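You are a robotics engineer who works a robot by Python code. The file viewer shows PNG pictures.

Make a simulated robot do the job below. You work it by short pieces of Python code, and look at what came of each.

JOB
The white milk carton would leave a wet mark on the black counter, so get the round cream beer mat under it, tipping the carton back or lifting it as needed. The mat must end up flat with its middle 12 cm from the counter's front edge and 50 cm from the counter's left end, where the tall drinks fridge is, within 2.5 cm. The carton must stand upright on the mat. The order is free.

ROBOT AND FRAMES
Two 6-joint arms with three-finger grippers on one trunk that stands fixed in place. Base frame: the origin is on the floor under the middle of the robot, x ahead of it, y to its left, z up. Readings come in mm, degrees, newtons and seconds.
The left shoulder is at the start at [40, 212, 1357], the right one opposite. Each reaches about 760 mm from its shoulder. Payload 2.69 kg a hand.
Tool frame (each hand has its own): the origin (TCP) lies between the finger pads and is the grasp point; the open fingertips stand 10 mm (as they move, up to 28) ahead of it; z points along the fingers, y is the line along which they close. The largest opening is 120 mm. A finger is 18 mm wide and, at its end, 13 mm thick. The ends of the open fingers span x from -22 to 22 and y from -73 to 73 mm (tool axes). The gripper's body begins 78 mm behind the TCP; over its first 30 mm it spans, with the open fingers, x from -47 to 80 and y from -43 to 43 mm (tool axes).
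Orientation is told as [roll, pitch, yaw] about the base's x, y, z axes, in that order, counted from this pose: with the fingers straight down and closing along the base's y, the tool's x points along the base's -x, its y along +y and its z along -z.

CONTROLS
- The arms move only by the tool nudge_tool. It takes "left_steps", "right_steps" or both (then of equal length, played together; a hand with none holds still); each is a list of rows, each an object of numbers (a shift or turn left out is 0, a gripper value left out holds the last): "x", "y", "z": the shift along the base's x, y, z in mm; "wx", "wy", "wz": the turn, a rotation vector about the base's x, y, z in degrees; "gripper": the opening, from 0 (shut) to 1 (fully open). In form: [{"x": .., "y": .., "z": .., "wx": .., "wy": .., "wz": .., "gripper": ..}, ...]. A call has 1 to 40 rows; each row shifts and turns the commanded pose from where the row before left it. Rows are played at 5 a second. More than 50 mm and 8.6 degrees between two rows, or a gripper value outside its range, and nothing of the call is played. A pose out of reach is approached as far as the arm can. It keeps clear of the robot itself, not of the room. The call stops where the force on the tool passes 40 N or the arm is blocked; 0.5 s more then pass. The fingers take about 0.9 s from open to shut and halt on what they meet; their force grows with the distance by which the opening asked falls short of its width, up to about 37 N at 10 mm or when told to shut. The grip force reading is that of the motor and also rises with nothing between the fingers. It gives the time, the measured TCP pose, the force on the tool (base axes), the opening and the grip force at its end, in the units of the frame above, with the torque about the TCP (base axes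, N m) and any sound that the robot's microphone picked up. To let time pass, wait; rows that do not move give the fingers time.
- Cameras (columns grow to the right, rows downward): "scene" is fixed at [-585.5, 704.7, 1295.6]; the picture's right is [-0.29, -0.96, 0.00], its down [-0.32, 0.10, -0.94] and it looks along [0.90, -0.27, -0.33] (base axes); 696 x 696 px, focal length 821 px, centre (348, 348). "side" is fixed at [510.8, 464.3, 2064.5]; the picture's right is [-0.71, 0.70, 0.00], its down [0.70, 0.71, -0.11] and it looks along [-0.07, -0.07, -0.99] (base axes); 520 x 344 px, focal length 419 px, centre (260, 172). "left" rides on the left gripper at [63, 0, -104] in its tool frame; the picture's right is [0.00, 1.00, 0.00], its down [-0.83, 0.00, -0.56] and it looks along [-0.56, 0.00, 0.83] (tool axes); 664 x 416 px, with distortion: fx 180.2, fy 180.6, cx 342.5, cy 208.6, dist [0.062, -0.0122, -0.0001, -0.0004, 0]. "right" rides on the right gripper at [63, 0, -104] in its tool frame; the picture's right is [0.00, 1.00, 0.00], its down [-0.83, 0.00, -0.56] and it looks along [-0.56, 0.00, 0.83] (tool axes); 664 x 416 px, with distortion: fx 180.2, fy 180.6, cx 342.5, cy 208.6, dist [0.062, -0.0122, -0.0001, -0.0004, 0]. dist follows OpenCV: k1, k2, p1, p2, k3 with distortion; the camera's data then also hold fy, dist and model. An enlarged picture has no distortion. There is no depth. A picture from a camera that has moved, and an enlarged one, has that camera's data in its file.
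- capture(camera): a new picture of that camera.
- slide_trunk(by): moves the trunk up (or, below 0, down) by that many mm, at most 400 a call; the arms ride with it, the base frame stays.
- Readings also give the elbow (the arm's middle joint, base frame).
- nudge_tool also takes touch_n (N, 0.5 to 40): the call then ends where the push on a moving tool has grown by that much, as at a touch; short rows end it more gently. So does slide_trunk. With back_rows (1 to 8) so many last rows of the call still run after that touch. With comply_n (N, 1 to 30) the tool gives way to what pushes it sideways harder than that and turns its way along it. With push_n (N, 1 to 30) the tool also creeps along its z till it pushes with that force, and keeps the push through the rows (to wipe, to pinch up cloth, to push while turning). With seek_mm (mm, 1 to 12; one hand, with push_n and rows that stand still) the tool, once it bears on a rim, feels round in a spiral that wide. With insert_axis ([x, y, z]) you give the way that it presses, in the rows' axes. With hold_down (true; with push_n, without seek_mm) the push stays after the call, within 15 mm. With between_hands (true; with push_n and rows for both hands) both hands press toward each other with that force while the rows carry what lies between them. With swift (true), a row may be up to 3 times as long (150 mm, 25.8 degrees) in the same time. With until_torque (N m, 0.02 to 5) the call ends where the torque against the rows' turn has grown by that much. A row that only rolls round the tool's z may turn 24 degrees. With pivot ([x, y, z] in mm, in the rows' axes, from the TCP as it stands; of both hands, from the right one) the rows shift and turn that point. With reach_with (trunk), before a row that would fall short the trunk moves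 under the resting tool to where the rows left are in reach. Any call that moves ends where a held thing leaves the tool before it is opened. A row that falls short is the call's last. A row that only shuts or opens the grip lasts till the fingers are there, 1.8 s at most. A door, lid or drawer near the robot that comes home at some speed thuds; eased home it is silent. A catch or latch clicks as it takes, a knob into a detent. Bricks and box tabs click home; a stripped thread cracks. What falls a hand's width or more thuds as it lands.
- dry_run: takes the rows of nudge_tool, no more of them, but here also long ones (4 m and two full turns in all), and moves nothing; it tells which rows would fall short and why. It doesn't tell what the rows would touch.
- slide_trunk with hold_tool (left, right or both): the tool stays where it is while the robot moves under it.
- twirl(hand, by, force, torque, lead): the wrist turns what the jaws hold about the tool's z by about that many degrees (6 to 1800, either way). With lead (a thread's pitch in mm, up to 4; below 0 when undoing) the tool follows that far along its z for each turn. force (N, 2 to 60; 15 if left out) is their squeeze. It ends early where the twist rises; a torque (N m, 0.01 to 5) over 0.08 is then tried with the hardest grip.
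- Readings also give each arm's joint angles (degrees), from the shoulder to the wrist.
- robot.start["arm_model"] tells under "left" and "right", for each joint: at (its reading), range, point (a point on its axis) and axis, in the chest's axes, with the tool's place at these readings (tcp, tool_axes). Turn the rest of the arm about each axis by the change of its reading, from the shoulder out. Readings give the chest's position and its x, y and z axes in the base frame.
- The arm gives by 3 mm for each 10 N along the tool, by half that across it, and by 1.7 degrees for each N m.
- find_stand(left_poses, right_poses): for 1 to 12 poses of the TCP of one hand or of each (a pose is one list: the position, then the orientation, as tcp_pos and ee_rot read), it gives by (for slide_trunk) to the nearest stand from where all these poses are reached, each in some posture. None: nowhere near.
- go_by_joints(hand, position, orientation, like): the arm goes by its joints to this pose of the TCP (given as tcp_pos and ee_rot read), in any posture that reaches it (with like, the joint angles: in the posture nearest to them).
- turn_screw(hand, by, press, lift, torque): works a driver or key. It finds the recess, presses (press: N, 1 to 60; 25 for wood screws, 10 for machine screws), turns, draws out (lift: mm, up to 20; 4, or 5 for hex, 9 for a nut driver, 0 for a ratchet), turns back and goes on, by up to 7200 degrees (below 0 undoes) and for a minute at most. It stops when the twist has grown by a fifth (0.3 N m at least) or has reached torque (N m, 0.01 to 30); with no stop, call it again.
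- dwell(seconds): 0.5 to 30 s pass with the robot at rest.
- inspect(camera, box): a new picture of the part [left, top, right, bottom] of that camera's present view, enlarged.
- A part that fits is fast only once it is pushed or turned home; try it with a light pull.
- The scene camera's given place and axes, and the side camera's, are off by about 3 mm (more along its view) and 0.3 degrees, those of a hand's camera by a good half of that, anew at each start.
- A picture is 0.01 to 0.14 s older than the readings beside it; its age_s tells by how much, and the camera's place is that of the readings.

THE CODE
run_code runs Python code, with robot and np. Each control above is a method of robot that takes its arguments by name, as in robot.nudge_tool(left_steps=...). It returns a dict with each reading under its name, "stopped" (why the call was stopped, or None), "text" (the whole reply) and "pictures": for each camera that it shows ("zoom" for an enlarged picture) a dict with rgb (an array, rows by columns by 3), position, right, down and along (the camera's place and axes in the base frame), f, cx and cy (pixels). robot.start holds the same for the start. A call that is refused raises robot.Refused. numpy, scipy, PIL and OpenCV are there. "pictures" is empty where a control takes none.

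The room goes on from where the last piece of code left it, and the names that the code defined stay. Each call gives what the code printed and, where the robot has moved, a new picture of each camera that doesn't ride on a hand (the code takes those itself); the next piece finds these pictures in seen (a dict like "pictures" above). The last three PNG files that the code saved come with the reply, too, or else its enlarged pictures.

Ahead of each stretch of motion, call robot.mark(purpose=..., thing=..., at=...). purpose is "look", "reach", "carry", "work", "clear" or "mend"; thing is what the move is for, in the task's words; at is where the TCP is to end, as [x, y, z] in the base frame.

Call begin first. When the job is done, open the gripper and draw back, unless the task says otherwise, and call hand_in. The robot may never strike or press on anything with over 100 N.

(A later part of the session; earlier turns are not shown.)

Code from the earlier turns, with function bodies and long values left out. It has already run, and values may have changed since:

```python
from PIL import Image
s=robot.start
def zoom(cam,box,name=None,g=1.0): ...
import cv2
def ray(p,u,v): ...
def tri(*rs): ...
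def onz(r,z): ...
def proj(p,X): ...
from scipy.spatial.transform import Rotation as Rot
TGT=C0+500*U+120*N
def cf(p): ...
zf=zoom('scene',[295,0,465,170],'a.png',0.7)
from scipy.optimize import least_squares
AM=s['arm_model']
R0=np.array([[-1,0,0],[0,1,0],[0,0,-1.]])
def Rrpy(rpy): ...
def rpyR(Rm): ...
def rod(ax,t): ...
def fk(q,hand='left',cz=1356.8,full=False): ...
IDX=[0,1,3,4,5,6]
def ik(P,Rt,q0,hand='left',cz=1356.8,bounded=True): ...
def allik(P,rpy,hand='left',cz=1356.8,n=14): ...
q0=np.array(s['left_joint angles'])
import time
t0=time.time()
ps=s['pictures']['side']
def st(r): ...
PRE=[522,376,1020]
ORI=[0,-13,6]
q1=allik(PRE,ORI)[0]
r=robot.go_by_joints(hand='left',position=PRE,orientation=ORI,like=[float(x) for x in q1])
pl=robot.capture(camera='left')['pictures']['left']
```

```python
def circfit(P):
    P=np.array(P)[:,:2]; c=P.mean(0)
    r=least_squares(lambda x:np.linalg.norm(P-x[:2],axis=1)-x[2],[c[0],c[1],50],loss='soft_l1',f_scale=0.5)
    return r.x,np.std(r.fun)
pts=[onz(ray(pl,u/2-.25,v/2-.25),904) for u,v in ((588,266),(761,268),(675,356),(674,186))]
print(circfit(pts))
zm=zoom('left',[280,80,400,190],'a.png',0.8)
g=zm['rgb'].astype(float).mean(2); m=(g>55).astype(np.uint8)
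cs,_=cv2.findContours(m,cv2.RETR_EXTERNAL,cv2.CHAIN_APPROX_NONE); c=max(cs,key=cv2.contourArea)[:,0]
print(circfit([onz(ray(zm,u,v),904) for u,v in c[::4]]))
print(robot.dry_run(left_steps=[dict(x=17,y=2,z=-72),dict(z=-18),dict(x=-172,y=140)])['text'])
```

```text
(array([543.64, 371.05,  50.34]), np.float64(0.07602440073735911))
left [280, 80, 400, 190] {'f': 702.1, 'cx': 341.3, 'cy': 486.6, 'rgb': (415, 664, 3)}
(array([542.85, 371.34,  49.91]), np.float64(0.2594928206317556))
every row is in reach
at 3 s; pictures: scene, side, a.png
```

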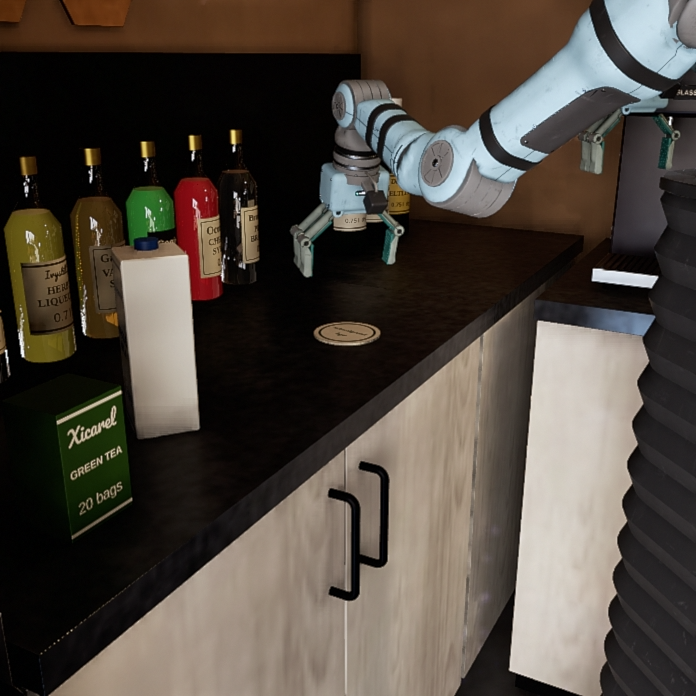

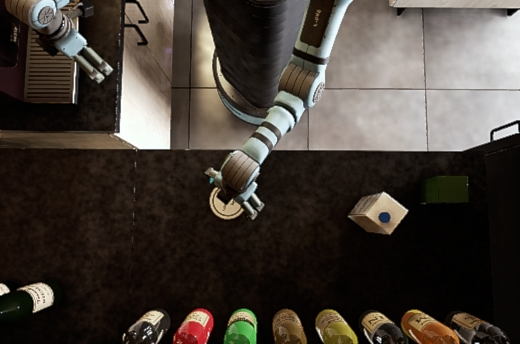

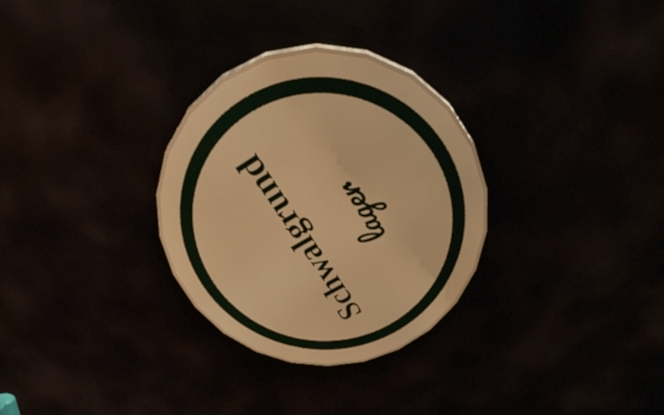

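```python
MAT=np.array([543.0,371.2])
def rows(d,w=(0,0,0),n=5,g=None,ease=True):
    t=np.linspace(0,1,n+1); sx=(0.5*t+0.5*(3*t*t-2*t**3)) if ease else t
    out=[]
    for i,f in enumerate(np.diff(sx)):
        o=dict(x=float(d[0]*f),y=float(d[1]*f),z=float(d[2]*f),wx=float(w[0]*f),wy=float(w[1]*f),wz=float(w[2]*f))
        if g is not None: o['gripper']=float(g[i] if hasattr(g,'__len__') else g)
        out.append(o)
    return out
robot.mark(purpose='reach',thing='round cream beer mat',at=[541,379,936])
r=robot.nudge_tool(left_steps=rows([19,3,-73],n=5,g=0.0)); st(r)
r=robot.nudge_tool(left_steps=rows([0,0,-20],n=10,ease=False),touch_n=3); st(r)
zz=zoom('scene',[287,254,407,374],'a.png',0.7)
pl=robot.capture(camera='left')['pictures']['left']
Image.fromarray(pl['rgb']).resize((1328,832),Image.LANCZOS).save('b.png')
```

```text
stopped None | t 4.1 | pos [539.2, 378.1, 948.0] rot [-0.1, -13.1, 5.7] | F [-0.6, 0.2, 0.7] T [0.03, 0.0, -0.01] | gap 0.0 30.3 | q [46.2, 19.3, 0.0, 43.3, 15.2, -78.1, -8.3] chest [0.2, -0.8, 1355.4]
stopped stopped in row 10 (left hand): the force on the tool changed by as much as was asked; the commanded pose now lies on the row's line, as far along as the tool got | t 6.8 | pos [541.3, 380.3, 930.2] rot [0.0, -13.2, 5.7] | F [0.3, 0.0, 0.7] T [0.03, 0.01, 0.01] | gap 0.0 30.1 | q [48.2, 18.7, 0.0, 35.2, 14.6, -72.1, -9.8] chest [-0.2, -1.1, 1355.4]
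scene [287, 254, 407, 374] {'f': 4763.2, 'cx': 353.8, 'cy': 545.2, 'rgb': (696, 696, 3)}
at 7 s; pictures: scene, side, a.png, b.png
```

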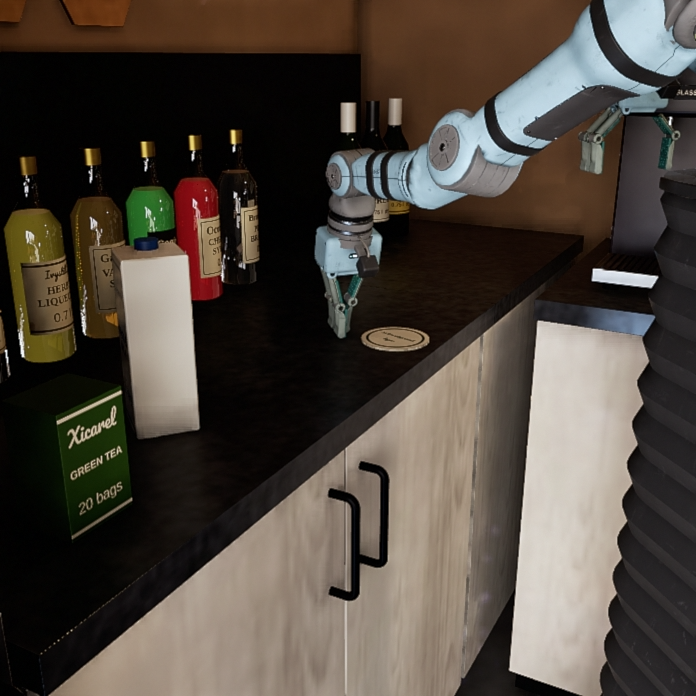

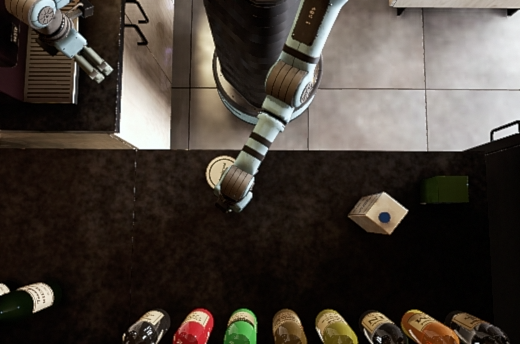

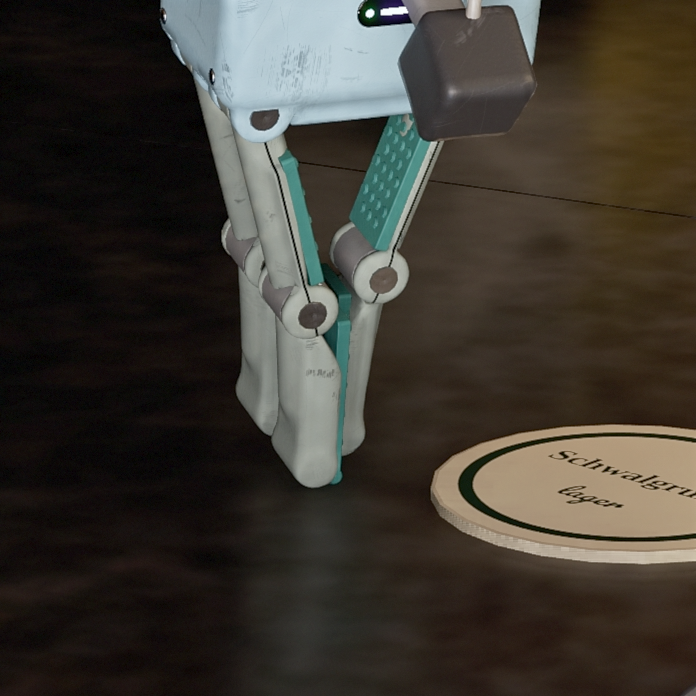

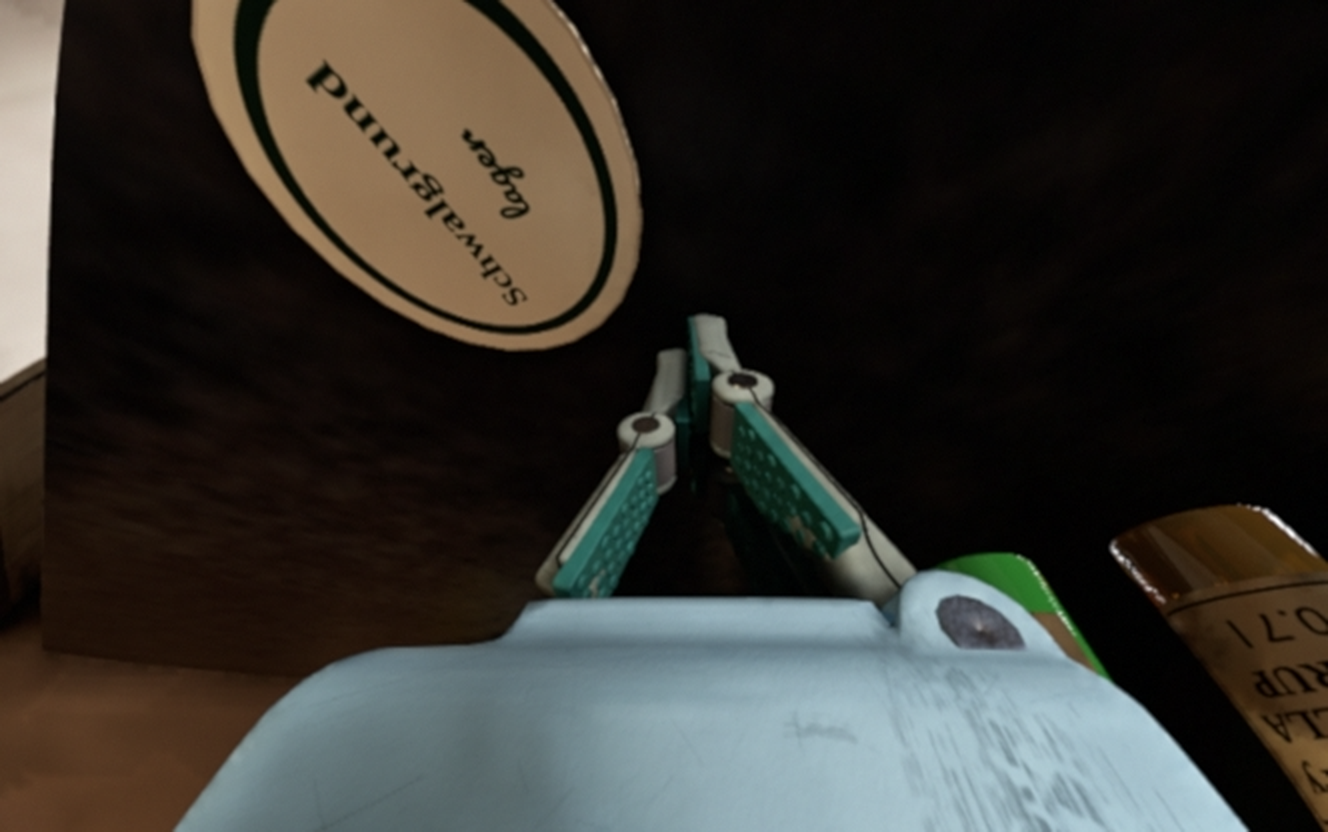

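```python
print(r['text'])
pts=[onz(ray(pl,u/2-.25,v/2-.25),904) for u,v in ((192,30),(250,177),(380,300),(520,351),(600,325),(640,220))]
print(circfit(pts)); M2=circfit(pts)[0][:2]; print(cf(M2),M2-MAT)
print('tip',tri(ray(zz,318,487),ray(pl,708/2,315/2)))
P=np.array(r['left_tcp_pos']);Rt=Rrpy(r['left_ee_rot'])
print(Rt.T@(tri(ray(zz,318,487),ray(pl,708/2,315/2))[0]-P))
for zt in (22,24,26,28): 
    X=P+Rt@np.array([22,6,zt]); print(zt,X,proj(zz,X),proj(pl,X)*2)
za=zoom('scene',[320,280,440,400],'a.png',0.55)
zb=zoom('left',[290,120,400,240],'b.png',0.55)
zc=zoom('side',[183,141,273,201],'c.png',0.7)
```

```text
clock: 6.8
left_tcp_pos: [541.3, 380.3, 930.2]
left_ee_rot: [0.0, -13.2, 5.7]
left_wrist_force: [0.3, 0.0, 0.7]
left_wrist_torque: [0.03, 0.01, 0.01]
left_finger_gap: 0.0
left_finger_force: 30.1
left_joint angles: [48.2, 18.7, 0.0, 35.2, 14.6, -72.1, -9.8]
left_elbow: [265.4, 305.7, 1192.5]
right_tcp_pos: [536.2, -85.6, 1135.1]
right_ee_rot: [0.0, 0.0, -0.1]
right_wrist_force: [0.5, -0.1, -0.6]
right_wrist_torque: [0.01, 0.01, 0.01]
right_finger_gap: 119.9
right_finger_force: 0.0
right_joint angles: [68.9, -15.3, 0.0, 45.6, -6.1, -115.1, 11.8]
right_elbow: [314.2, -136.5, 1280.6]
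left joints allow a turn about the tool's z of: [160.0, -180.0]
trunk travel left (down, up): [-483.0, 14.0]
chest position: [-0.2, -1.1, 1355.4]
chest axes: [[1.0, -0.0001, -0.0002], [0.0001, 1.0, 0.0], [0.0002, 0.0, 1.0]]
stopped in row 10 (left hand): the force on the tool changed by as much as was asked; the commanded pose now lies on the row's line, as far along as the tool got
(array([499.6 , 311.38,  50.03]), np.float64(0.34922767570042784))
[731.72  70.7 ] [-43.4  -59.82]
tip (array([525.24, 383.24, 904.91]), [2.3, 2.3])
[21.04  4.52 21.04]
22 [524.39 384.64 903.76] [304.82 489.95] [706.71 307.39]
24 [524.84 384.69 901.81] [304.18 496.62] [706.43 305.65]
26 [525.3  384.73 899.86] [303.55 503.27] [706.16 303.94]
28 [525.75 384.78 897.92] [302.91 509.92] [705.9  302.28]
scene [320, 280, 440, 400] {'f': 4763.2, 'cx': 162.4, 'cy': 394.4, 'rgb': (696, 696, 3)}
left [290, 120, 400, 240] {'f': 631.4, 'cx': 323.3, 'cy': 305.4, 'rgb': (415, 664, 3)}
side [183, 141, 273, 201] {'f': 2400.8, 'cx': 443.5, 'cy': 177.7, 'rgb': (344, 520, 3)}
at 7 s; pictures: a.png, b.png, c.png
```

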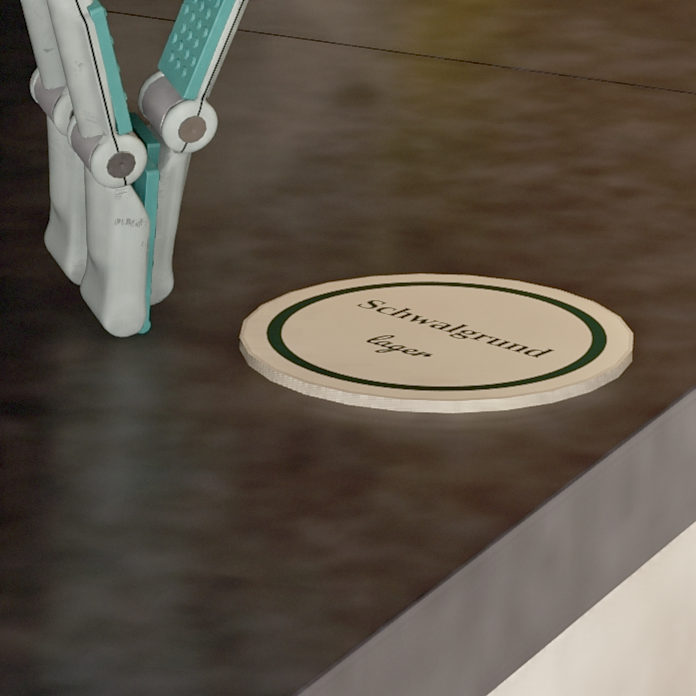

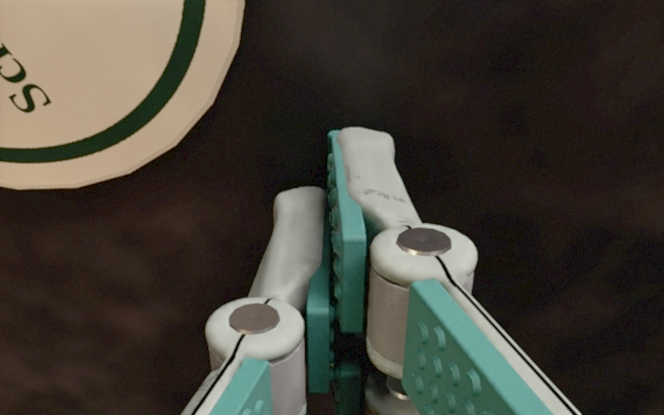

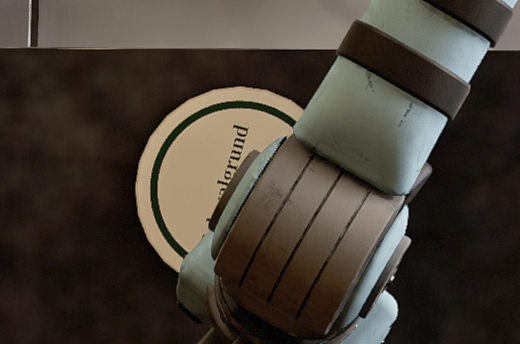

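```python
def ontool(p,u,v,P,Rt,x=22):
    o,d=ray(p,u,v); o=Rt.T@(o-P); d=Rt.T@d
    return o+d*(x-o[0])/d[0]
Ps=np.array(s['left_tcp_pos']);Rs=Rrpy(s['left_ee_rot'])
for n,(u,v) in dict(pivot=(275,220),knuckle=(111,393),tip=(135,604),padtip=(157,601),padtop=(154,408)).items(): print('open',n,ontool(zf,u,v,Ps,Rs))
for n,(u,v) in dict(pivot=(264,119),knuckle=(313,315),tip=(316,487),padtip=(338,484),padtop=(350,322)).items(): print('shut',n,ontool(zz,u,v,P,Rt))
for rpy in ([0,0,-45],[0,0,6],[0,0,33]):
    for PP in ([499.6,311.4,913],[499.6,311.4,945],[370.4,510,915]): print(PP,rpy,allik(PP,rpy,n=6))
```

```text
open pivot [ 22.    25.8  -86.83]
open knuckle [ 22.    69.21 -45.42]
open tip [22.   63.34  7.05]
open padtip [22.   57.41  6.45]
open padtop [ 22.    57.91 -41.62]
shut pivot [ 22.    26.28 -86.18]
shut knuckle [ 22.     8.41 -29.49]
shut tip [22.    3.03 21.65]
shut padtip [22.   -3.05 21.62]
shut padtop [ 22.    -1.91 -26.18]
[499.6, 311.4, 913] [0, 0, -45] [array([ 46.12,  11.64,   0.  ,  39.09,   8.07, -85.87, -54.04])]
[499.6, 311.4, 945] [0, 0, -45] [array([ 44.81,  12.29,   0.  ,  49.21,   8.73, -94.66, -53.03])]
[370.4, 510, 915] [0, 0, -45] [array([  24.29,   41.49,    0.  ,   55.63, -142.8 ,   87.38,  113.01]), array([ 24.3 ,  41.49,   0.  ,  55.62,  37.2 , -87.4 , -67.  ])]
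[499.6, 311.4, 913] [0, 0, 6] [array([ 46.13,  11.64,   0.  ,  39.08,   8.07, -85.87,  -3.05])]
[499.6, 311.4, 945] [0, 0, 6] [array([ 44.82,  12.3 ,   0.  ,  49.2 ,   8.73, -94.65,  -2.03])]
[370.4, 510, 915] [0, 0, 6] [array([ 24.31,  41.49,   0.  ,  55.61,  37.2 , -87.4 , -16.  ])]
[499.6, 311.4, 913] [0, 0, 33] [array([ 46.13,  11.65,   0.  ,  39.08,   8.07, -85.87,  23.95])]
[499.6, 311.4, 945] [0, 0, 33] [array([ 44.82,  12.3 ,   0.  ,  49.21,   8.73, -94.65,  24.97])]
[370.4, 510, 915] [0, 0, 33] [array([  24.3 ,   41.49,    0.  ,   55.61, -142.8 ,   87.38, -169.  ]), array([ 24.31,  41.49,   0.  ,  55.61,  37.2 , -87.39,  10.99])]
at 7 s; pictures: none, as the robot has not moved
```

```python
def path(Ps_,Rs_,gs=None):
    out=[]
    for i in range(1,len(Ps_)):
        d=Ps_[i]-Ps_[i-1]; w=np.degrees(Rot.from_matrix(Rs_[i]@Rs_[i-1].T).as_rotvec())
        o=dict(x=float(d[0]),y=float(d[1]),z=float(d[2]),wx=float(w[0]),wy=float(w[1]),wz=float(w[2]))
        if gs is not None and gs[i-1] is not None: o['gripper']=float(gs[i-1])
        out.append(o)
    return out
from math import comb
def bez(ctrl,rpy0,rpy1,n,gs=None,e=0.5):
    t=np.linspace(0,1,n+1); t=(1-e)*t+e*(3*t*t-2*t**3); c=np.array(ctrl,float);k=len(c)-1
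    Pp=[sum(comb(k,j)*x**j*(1-x)**(k-j)*c[j] for j in range(k+1)) for x in t]
    Ra,Rb=Rrpy(rpy0),Rrpy(rpy1); w=Rot.from_matrix(Rb@Ra.T).as_rotvec()
    Rr=[Rot.from_rotvec(w*x).as_matrix()@Ra for x in t]
    return path(Pp,Rr,gs),Pp,Rr
rw,Pp,Rr=bez([[541,379,930],[539,376,958],[505,320,958],[M2[0],M2[1],932]],[0,-13,6],[0,0,-38],8,gs=[None]+[110/120]*7)
print(np.array(Pp)); d=robot.dry_run(left_steps=rw)['text']; print(d)
if 'every row' in d:
    robot.mark(purpose='mend',thing='round cream beer mat',at=[float(M2[0]),float(M2[1]),918])
    r=robot.nudge_tool(left_steps=rw); st(r)
    zz=zoom('scene',[325,260,465,400],'a.png',0.7)
    pl=robot.capture(camera='left')['pictures']['left']
    Image.fromarray(pl['rgb']).resize((1328,832),Image.LANCZOS).save('b.png')
```

```text
[[541.   379.   930.  ]
 [539.85 377.18 936.46]
 [536.33 371.45 943.61]
 [529.96 361.03 949.08]
 [521.58 347.3  951.25]
 [512.95 333.16 949.56]
 [505.92 321.66 944.61]
 [501.53 314.5  938.  ]
 [499.6  311.38 932.  ]]
every row is in reach
stopped None | t 8.9 | pos [501.6, 311.8, 930.8] rot [-0.1, 0.0, -38.0] | F [0.1, 0.5, -0.6] T [0.04, 0.02, -0.01] | gap 109.7 0.1 | q [45.7, 11.9, 0.0, 44.3, 8.3, -90.7, -46.5] chest [-0.1, -1.0, 1355.4]
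scene [325, 260, 465, 400] {'f': 4082.7, 'cx': 114.3, 'cy': 437.5, 'rgb': (696, 696, 3)}
at 9 s; pictures: scene, side, a.png, b.png
```

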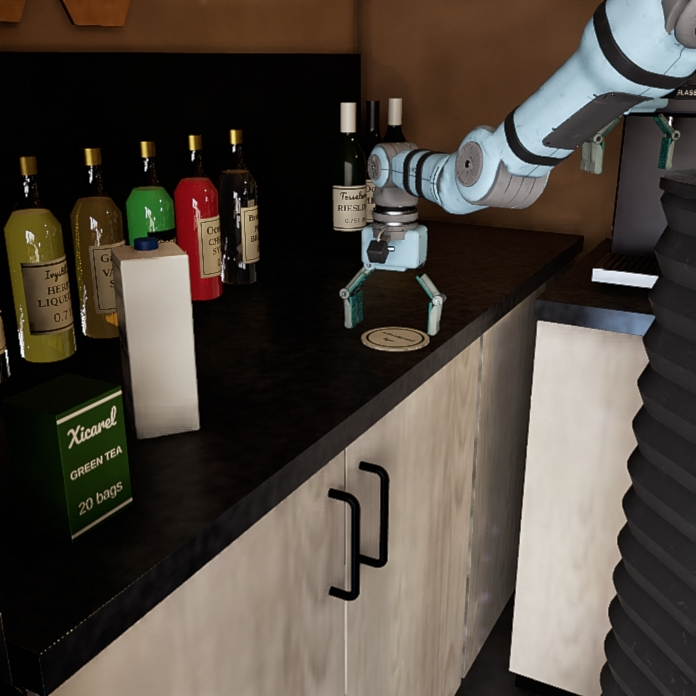

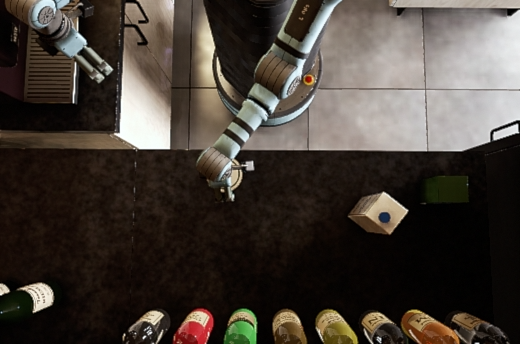

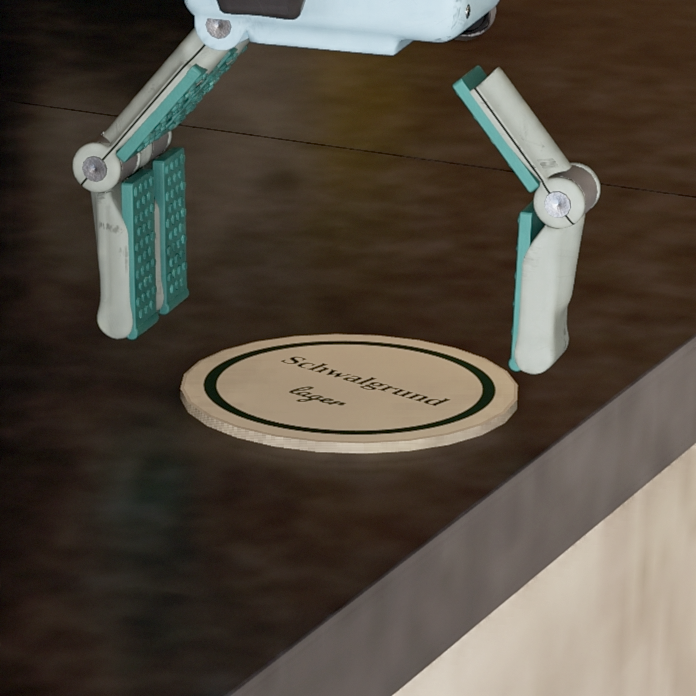

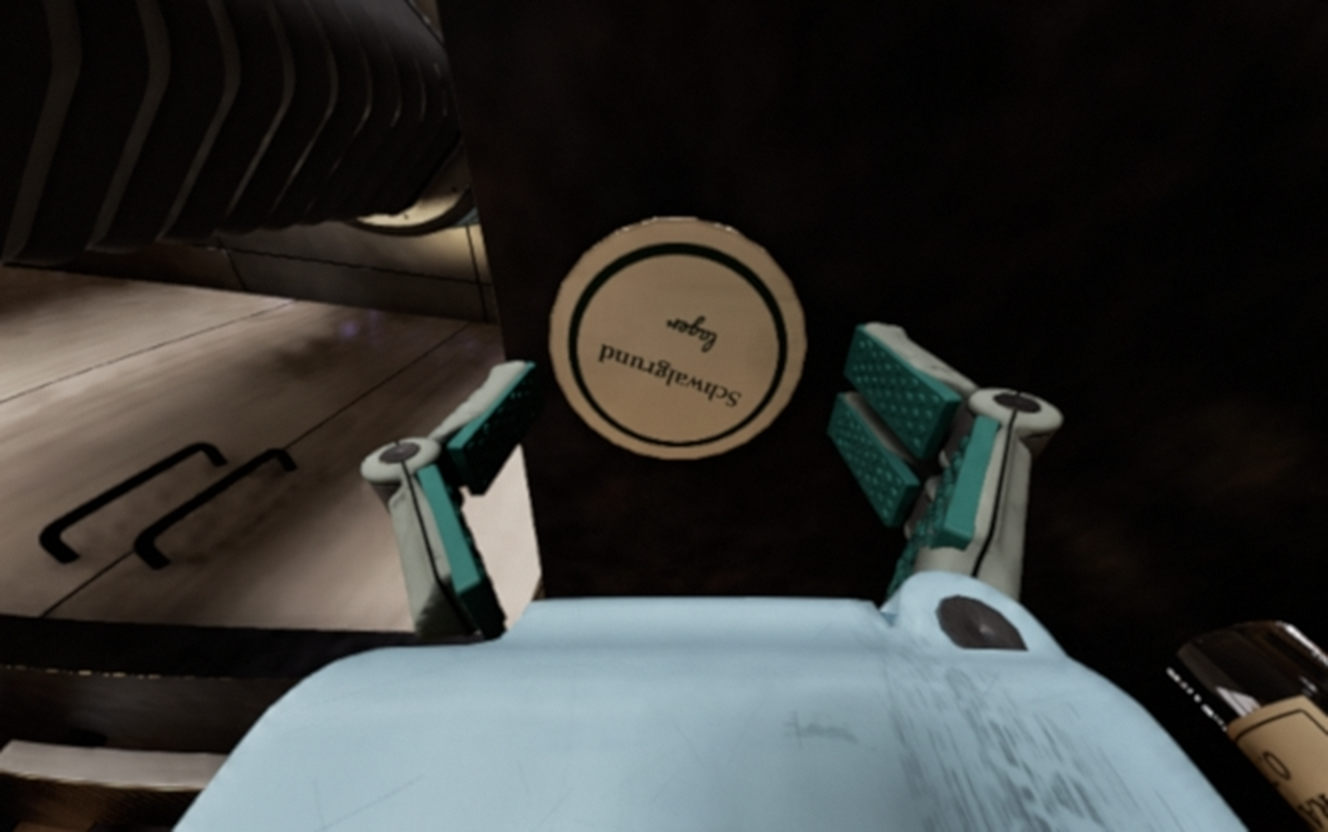

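```python
rr=robot.inspect(camera='left',box=[245,95,450,245]); zm=rr['pictures']['zoom']; print(rr.get('left_tcp_pos'),zm['position'])
P=np.array(r['left_tcp_pos']);Rt=Rrpy(r['left_ee_rot']); print('cam in tool',Rt.T@(zm['position']-P))
def matfit(p,z=904,seed=None,th=55):
    g=p['rgb'].astype(float); m=((g[...,0]>th)&(g[...,0]>g[...,1])).astype(np.uint8)
    cs,_=cv2.findContours(m,cv2.RETR_EXTERNAL,cv2.CHAIN_APPROX_NONE)
    sd=proj(p,[seed[0],seed[1],z])
    c=[c for c in cs if cv2.pointPolygonTest(c,(float(sd[0]),float(sd[1])),False)>0][0][:,0]
    return circfit([onz(ray(p,u,v),z) for u,v in c[::3]])
f=matfit(zm,seed=M2); print(f); print('mat in tool',Rt.T@(np.r_[f[0][:2],904]-P))
im=cv2.resize((255*(zm['rgb']/255.)**0.6).astype(np.uint8),None,fx=2,fy=2,interpolation=cv2.INTER_CUBIC)
for X in ([9,-54.85,14.6],[-9,-54.85,14.6],[22,54.85,14.6],[4,54.85,14.6],[-4,54.85,14.6],[-22,54.85,14.6]):
    u=proj(zm,P+Rt@np.array(X))*2; cv2.circle(im,(int(u[0]),int(u[1])),3,(255,0,0),-1)
Image.fromarray(im).save('a.png')
```

```text
None [ 452.9  350.6 1035.6]
cam in tool [  62.26    0.41 -104.8 ]
(array([499.1 , 309.97,  49.52]), np.float64(0.16971382633078644))
mat in tool [ 0.84 -2.93 26.81]
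at 9 s; pictures: a.png
```

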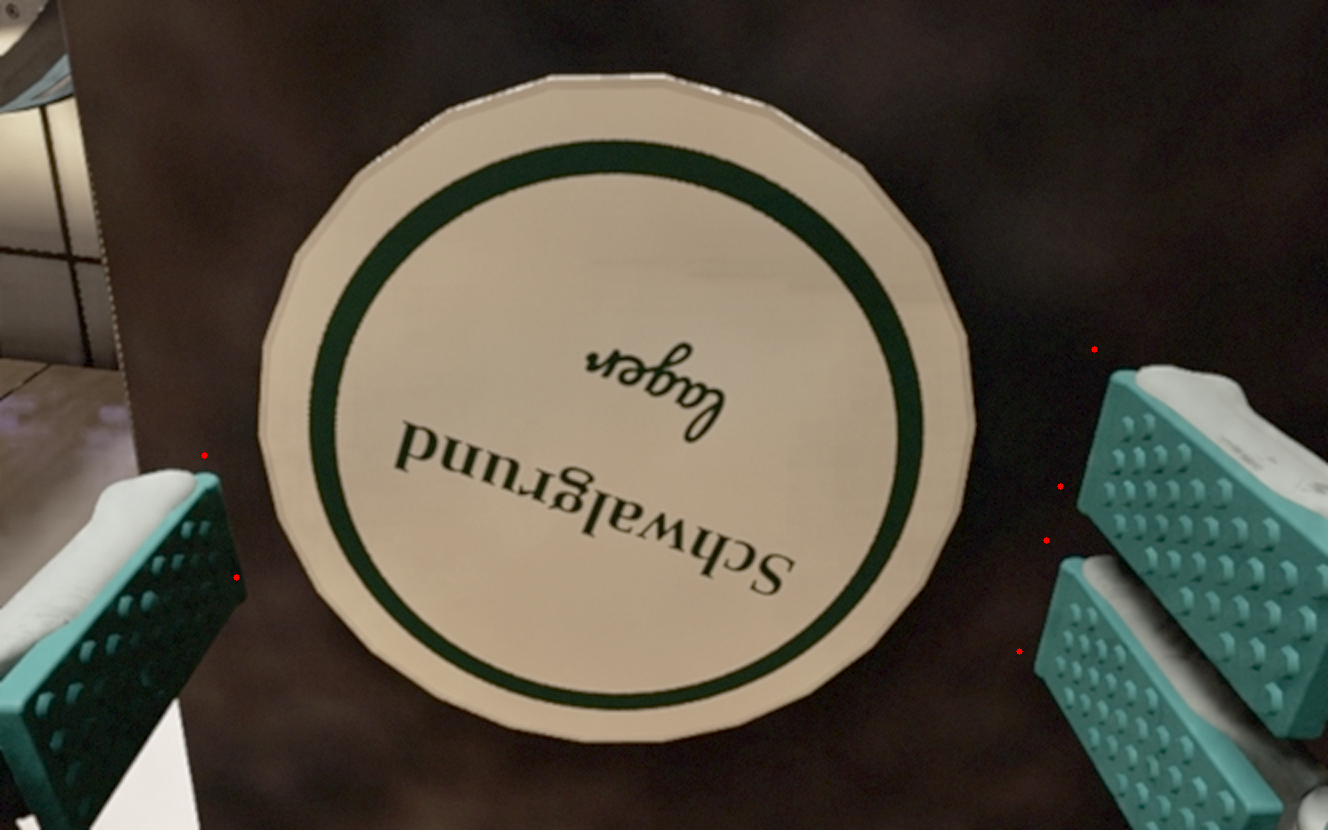

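```python
robot.mark(purpose='reach',thing='round cream beer mat',at=[496.5,309.5,915])
rw=rows([-3.5,-2,-9],n=2,ease=False)+rows([0,0,-3],n=1)+rows([0,0,-9],n=6,ease=False)
r=robot.nudge_tool(left_steps=rw,touch_n=3); st(r)
zz=zoom('scene',[325,260,465,400],'a.png',0.7)
zm=zoom('left',[235,95,460,255],'b.png',0.6)
```

```text
stopped stopped in row 9 (left hand): the force on the tool changed by as much as was asked; the commanded pose now lies on the row's line, as far along as the tool got | t 11.2 | pos [497.7, 309.3, 914.7] rot [0.0, 0.1, -37.9] | F [0.5, 1.0, 1.6] T [-0.06, 0.04, 0.05] | gap 110.2 0.9 | q [45.1, 11.5, 0.0, 41.7, 8.1, -87.4, -46.5] chest [-0.0, -0.9, 1355.4]
scene [325, 260, 465, 400] {'f': 4082.7, 'cx': 114.3, 'cy': 437.5, 'rgb': (696, 696, 3)}
left [235, 95, 460, 255] {'f': 476.2, 'cx': 319.3, 'cy': 293.0, 'rgb': (415, 664, 3)}
at 11 s; pictures: scene, side, a.png, b.png
```

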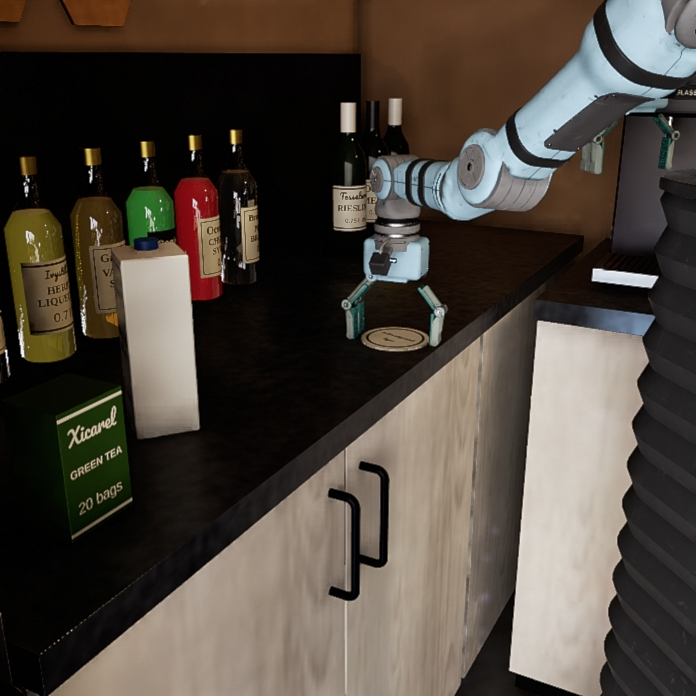

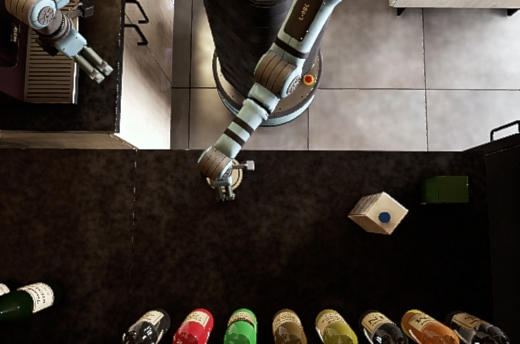

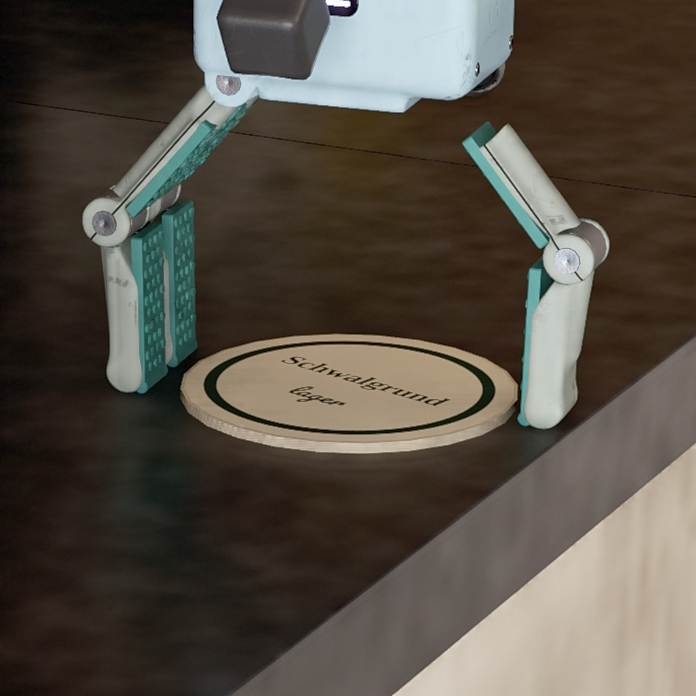

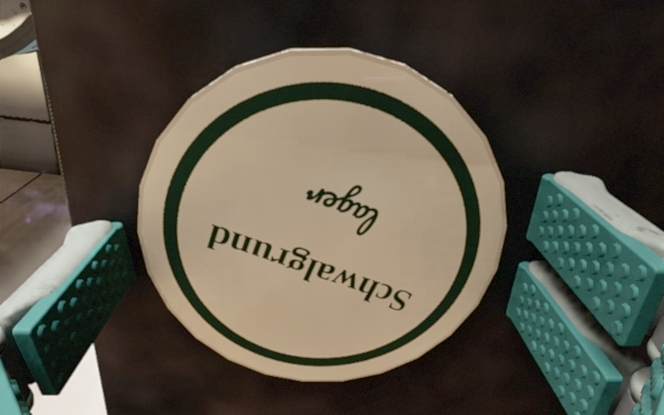

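```python
robot.mark(purpose='reach',thing='round cream beer mat',at=[497,309.4,918.5])
r=robot.nudge_tool(left_steps=[dict(z=2.0,gripper=105/120),dict(z=1.6,gripper=100/120),dict(z=0.3,gripper=95/120),dict()]); st(r)
zz=zoom('scene',[325,260,465,400],'a.png',0.7)
zm=zoom('left',[235,95,460,255],'b.png',0.6)
```

```text
stopped None | t 12.3 | pos [496.3, 309.0, 919.1] rot [0.0, 0.1, -37.9] | F [-1.1, -2.6, 3.5] T [0.0, 0.02, 0.0] | gap 99.4 12.6 | q [44.6, 11.6, 0.0, 43.7, 8.3, -88.9, -46.3] chest [-0.3, -0.6, 1356.7]
scene [325, 260, 465, 400] {'f': 4082.7, 'cx': 114.3, 'cy': 437.5, 'rgb': (696, 696, 3)}
left [235, 95, 460, 255] {'f': 476.2, 'cx': 319.3, 'cy': 293.0, 'rgb': (415, 664, 3)}
at 12 s; pictures: scene, side, a.png, b.png
```

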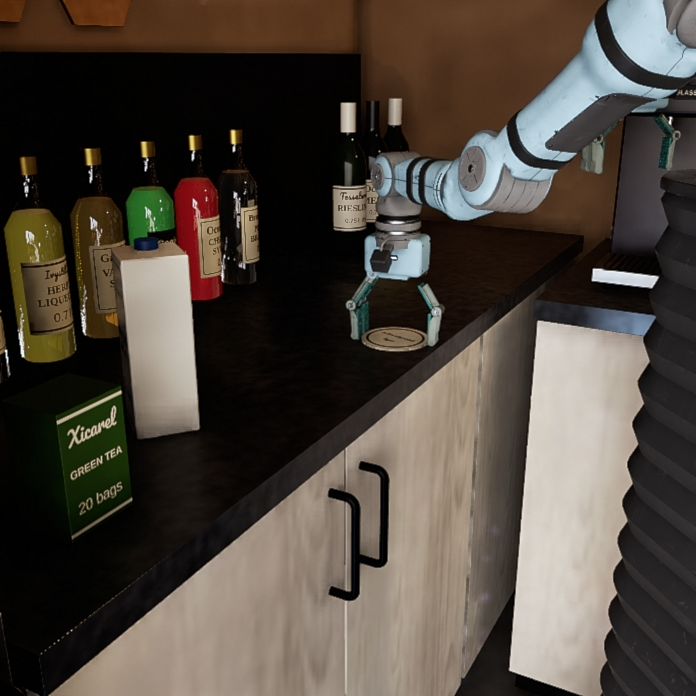

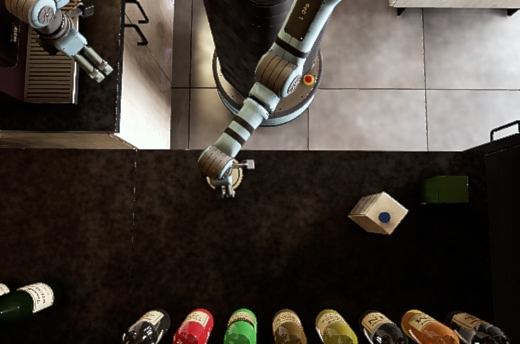

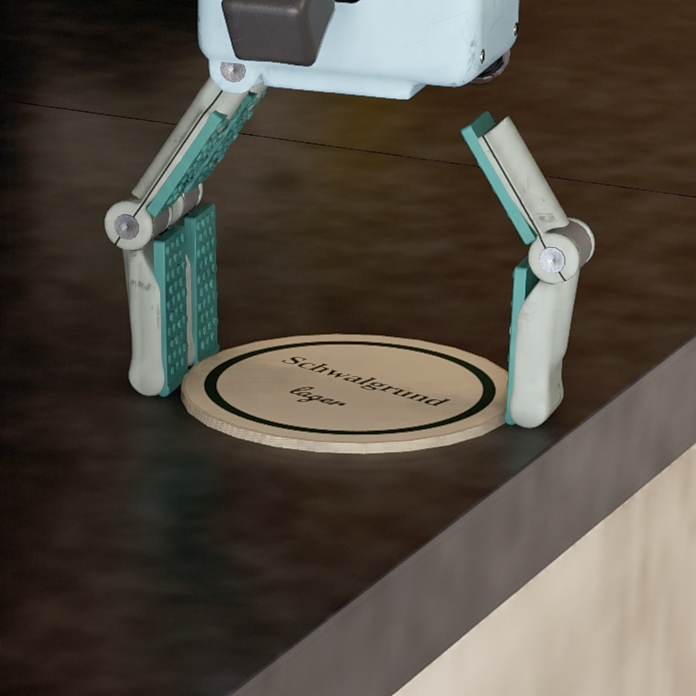

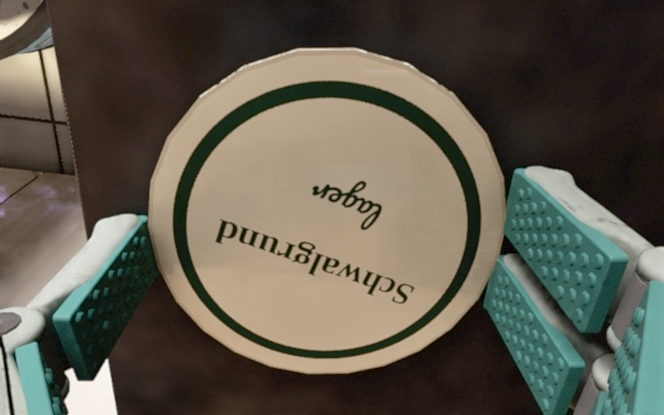

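```python
qc=np.array(r['left_joint angles'])
for pit in (0,-10,-20,-30):
    print('pitch',pit)
    for PP in ([365,525,1100],[340,570,1145],[300,662,1145],[300,662,1077],[300,662,1100],[370.4,510,1100],[370.4,510,1081],[345,507,1150]):
        q,e=ik(np.array(PP,float),Rrpy([0,pit,6.3]),[30,55,0,60,45,-100,-15],bounded=False); print('  ',PP,q,round(e,1),fk(q,full=True)[2][3])
```

```text
pitch 0
   [365, 525, 1100] [  32.48   56.83    0.     76.74   50.98 -114.66   -5.89] 0.0 [ 150.33  456.55 1236.57]
   [340, 570, 1145] [  37.09   64.14    0.     70.57   53.63 -116.96  -13.32] 0.0 [ 140.02  474.98 1271.72]
   [300, 662, 1145] [  54.59   65.38    0.     39.15   33.87 -109.14  -41.97] 0.0 [ 156.39  477.68 1308.83]
   [300, 662, 1077] [ 43.95  63.68   0.    35.88  40.73 -98.55 -40.96] 0.0 [ 150.95  473.95 1282.65]
   [300, 662, 1100] [  46.21   64.75    0.     38.     39.82 -102.26  -40.53] 0.0 [ 150.25  476.32 1290.46]
   [370.4, 510, 1100] [  32.81   54.96    0.     79.25   50.12 -116.28   -3.5 ] 0.0 [ 155.3   451.2  1230.56]
   [370.4, 510, 1081] [  30.39   54.28    0.     78.48   49.69 -113.29   -3.87] 0.0 [ 151.28  449.19 1223.39]
   [345, 507, 1150] [  32.02   63.1     0.     87.39   61.7  -120.83    3.6 ] 0.0 [ 134.63  472.61 1259.23]
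pitch -10
   [365, 525, 1100] [ 15.41  69.68   0.    87.77  68.41 -94.67   4.02] 0.0 [  94.57  486.09 1266.2 ]
   [340, 570, 1145] [  6.93  85.7    0.    81.56  85.12 -86.26  -2.16] 0.0 [  70.96  503.52 1338.53]
   [300, 662, 1145] [ 22.03  80.04   0.    54.81  74.06 -93.63 -28.55] 0.0 [  85.51  499.92 1320.38]
   [300, 662, 1077] [ 13.65  75.74   0.    52.41  75.5  -83.72 -30.15] 0.0 [  84.78  495.31 1293.35]
   [300, 662, 1100] [ 14.42  78.13   0.    53.87  76.87 -86.07 -29.05] 0.0 [  82.66  498.07 1305.47]
   [370.4, 510, 1100] [ 17.23  67.06   0.    90.23  66.   -97.41   6.28] 0.0 [ 101.12  481.16 1256.09]
   [370.4, 510, 1081] [ 15.05  65.74   0.    89.46  64.62 -94.89   5.62] 0.0 [  98.84  478.46 1247.88]
   [345, 507, 1150] [  2.19  89.98   0.    96.99  87.98 -82.71  13.4 ] 1.2 [  68.49  504.35 1357.95]
pitch -20
   [365, 525, 1100] [-10.48  89.98   0.    93.5   85.76 -61.82  11.08] 9.8 [  68.03  504.35 1351.85]
   [340, 570, 1145] [  0.21  89.98   0.    80.24  91.86 -75.36  -3.86] 24.5 [  68.51  504.35 1356.99]
   [300, 662, 1145] [ -0.51  89.98   0.    52.78 101.33 -75.97 -32.71] 16.4 [  68.5   504.35 1356.63]
   [300, 662, 1077] [-20.61  89.98   0.    54.94 114.5  -58.43 -35.9 ] 10.0 [  66.7   504.35 1347.13]
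   [300, 662, 1100] [-13.93  89.98   0.    53.7  110.16 -64.7  -34.88] 13.6 [  67.67  504.35 1350.21]
   [370.4, 510, 1100] [-10.56  89.98   0.    97.29  83.46 -61.4   15.5 ] 6.2 [  68.02  504.35 1351.82]
   [370.4, 510, 1081] [-14.85  89.98   0.    97.27  82.52 -56.56  16.13] 3.2 [  67.56  504.35 1349.8 ]
   [345, 507, 1150] [  1.46  89.98   0.    98.29  85.7  -77.67  15.17] 26.6 [  68.5   504.35 1357.61]
pitch -30
   [365, 525, 1100] [-13.12  89.98   0.    94.29  83.   -53.88  13.41] 33.5 [  67.76  504.35 1350.6 ]
   [340, 570, 1145] [ -1.37  89.98   0.    77.61  95.28 -68.92  -7.76] 49.2 [  68.5   504.35 1356.22]
   [300, 662, 1145] [ -4.8   89.98   0.    45.6  114.41 -70.8  -43.88] 34.6 [  68.4   504.35 1354.55]
   [300, 662, 1077] [-28.31  89.98   0.    49.48 134.69 -52.06 -51.79] 25.5 [  65.14  504.35 1343.74]
   [300, 662, 1100] [-20.74  89.98   0.    47.42 127.98 -58.78 -49.01] 30.1 [  66.68  504.35 1347.07]
   [370.4, 510, 1100] [-13.3   89.98   0.    98.89  78.7  -53.77  19.65] 29.6 [  67.75  504.35 1350.52]
   [370.4, 510, 1081] [-18.11  89.98   0.    98.82  76.93 -48.15  21.03] 25.6 [  67.11  504.35 1348.29]
   [345, 507, 1150] [  0.14  89.98   0.   100.42  82.06 -72.15  18.53] 51.7 [  68.51  504.35 1356.97]
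at 12 s; pictures: none, as the robot has not moved
```

```python
for pit in (-5,):
    for PP in ([365,525,1100],[340,570,1145],[300,662,1145],[300,662,1077],[300,662,1100],[370.4,510,1100],[370.4,510,1081],[362,509,1160]):
        q,e=ik(np.array(PP,float),Rrpy([0,pit,6.3]),[30,55,0,60,45,-100,-15],bounded=False); print('  ',PP,q,round(e,1))
A=np.array([496.3,309.3,918.7]); B=np.array([TGT[0],TGT[1],924.])
rw,Pp,Rr=bez([A,A+[0,2,24],B+[15,-25,14],B],[0,0,-38],[0,0,6],12,e=0.6)
print(np.array(Pp)); d=robot.dry_run(left_steps=rw)['text']; print(d)
if 'every row' in d:
    robot.mark(purpose='carry',thing='round cream beer mat',at=[float(TGT[0]),float(TGT[1]),919])
    r=robot.nudge_tool(left_steps=rw); st(r)
    zz=zoom('scene',[200,290,360,450],'a.png',0.7)
    zm=zoom('left',[235,95,460,255],'b.png',0.6)
    pl=robot.capture(camera='left')['pictures']['left']
    Image.fromarray((255*(pl['rgb']/255.)**0.7).astype(np.uint8)).resize((1328,832),Image.LANCZOS).save('c.png')
```

```text
[365, 525, 1100] [  24.92   62.44    0.     82.56   59.74 -106.33   -0.76] 0.0
   [340, 570, 1145] [  26.87   71.4     0.     76.37   66.33 -106.92   -7.39] 0.0
   [300, 662, 1145] [  40.81   71.36    0.     48.01   52.32 -104.84  -34.9 ] 0.0
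   [300, 662, 1077] [ 29.74  69.05   0.    45.46  57.82 -93.74 -34.8 ] 0.0
   [300, 662, 1100] [ 32.02  70.46   0.    47.08  57.42 -97.15 -34.12] 0.0
   [370.4, 510, 1100] [  25.81   60.33    0.     85.03   58.24 -108.3     1.55] 0.0
   [370.4, 510, 1081] [  23.39   59.43    0.     84.27   57.39 -105.42    1.01] 0.0
   [362, 509, 1160] [  33.14   63.66    0.     87.81   62.03 -117.18    3.79] 0.0
[[496.3  309.3  918.7 ]
 [495.64 310.59 921.78]
 [492.48 315.89 925.66]
 [485.32 327.47 929.56]
 [473.53 346.29 932.78]
 [457.59 371.59 934.87]
 [439.   401.02 935.6 ]
 [419.88 431.24 935.01]
 [402.46 458.81 933.34]
 [388.45 481.04 930.95]
 [378.71 496.58 928.3 ]
 [373.04 505.72 925.84]
 [370.44 509.98 924.  ]]
every row is in reach
stopped None | t 15.1 | pos [369.1, 510.3, 924.3] rot [0.1, 0.0, 5.9] | F [0.2, 1.1, -1.0] T [0.03, -0.01, 0.0] | gap 99.4 12.5 | q [23.6, 42.3, 0.0, 58.6, 37.9, -89.3, -14.6] chest [0.3, 1.2, 1356.1]
scene [200, 290, 360, 450] {'f': 3572.4, 'cx': 643.8, 'cy': 252.3, 'rgb': (696, 696, 3)}
left [235, 95, 460, 255] {'f': 476.2, 'cx': 319.3, 'cy': 293.0, 'rgb': (415, 664, 3)}
at 15 s; pictures: scene, side, a.png, b.png, c.png
```

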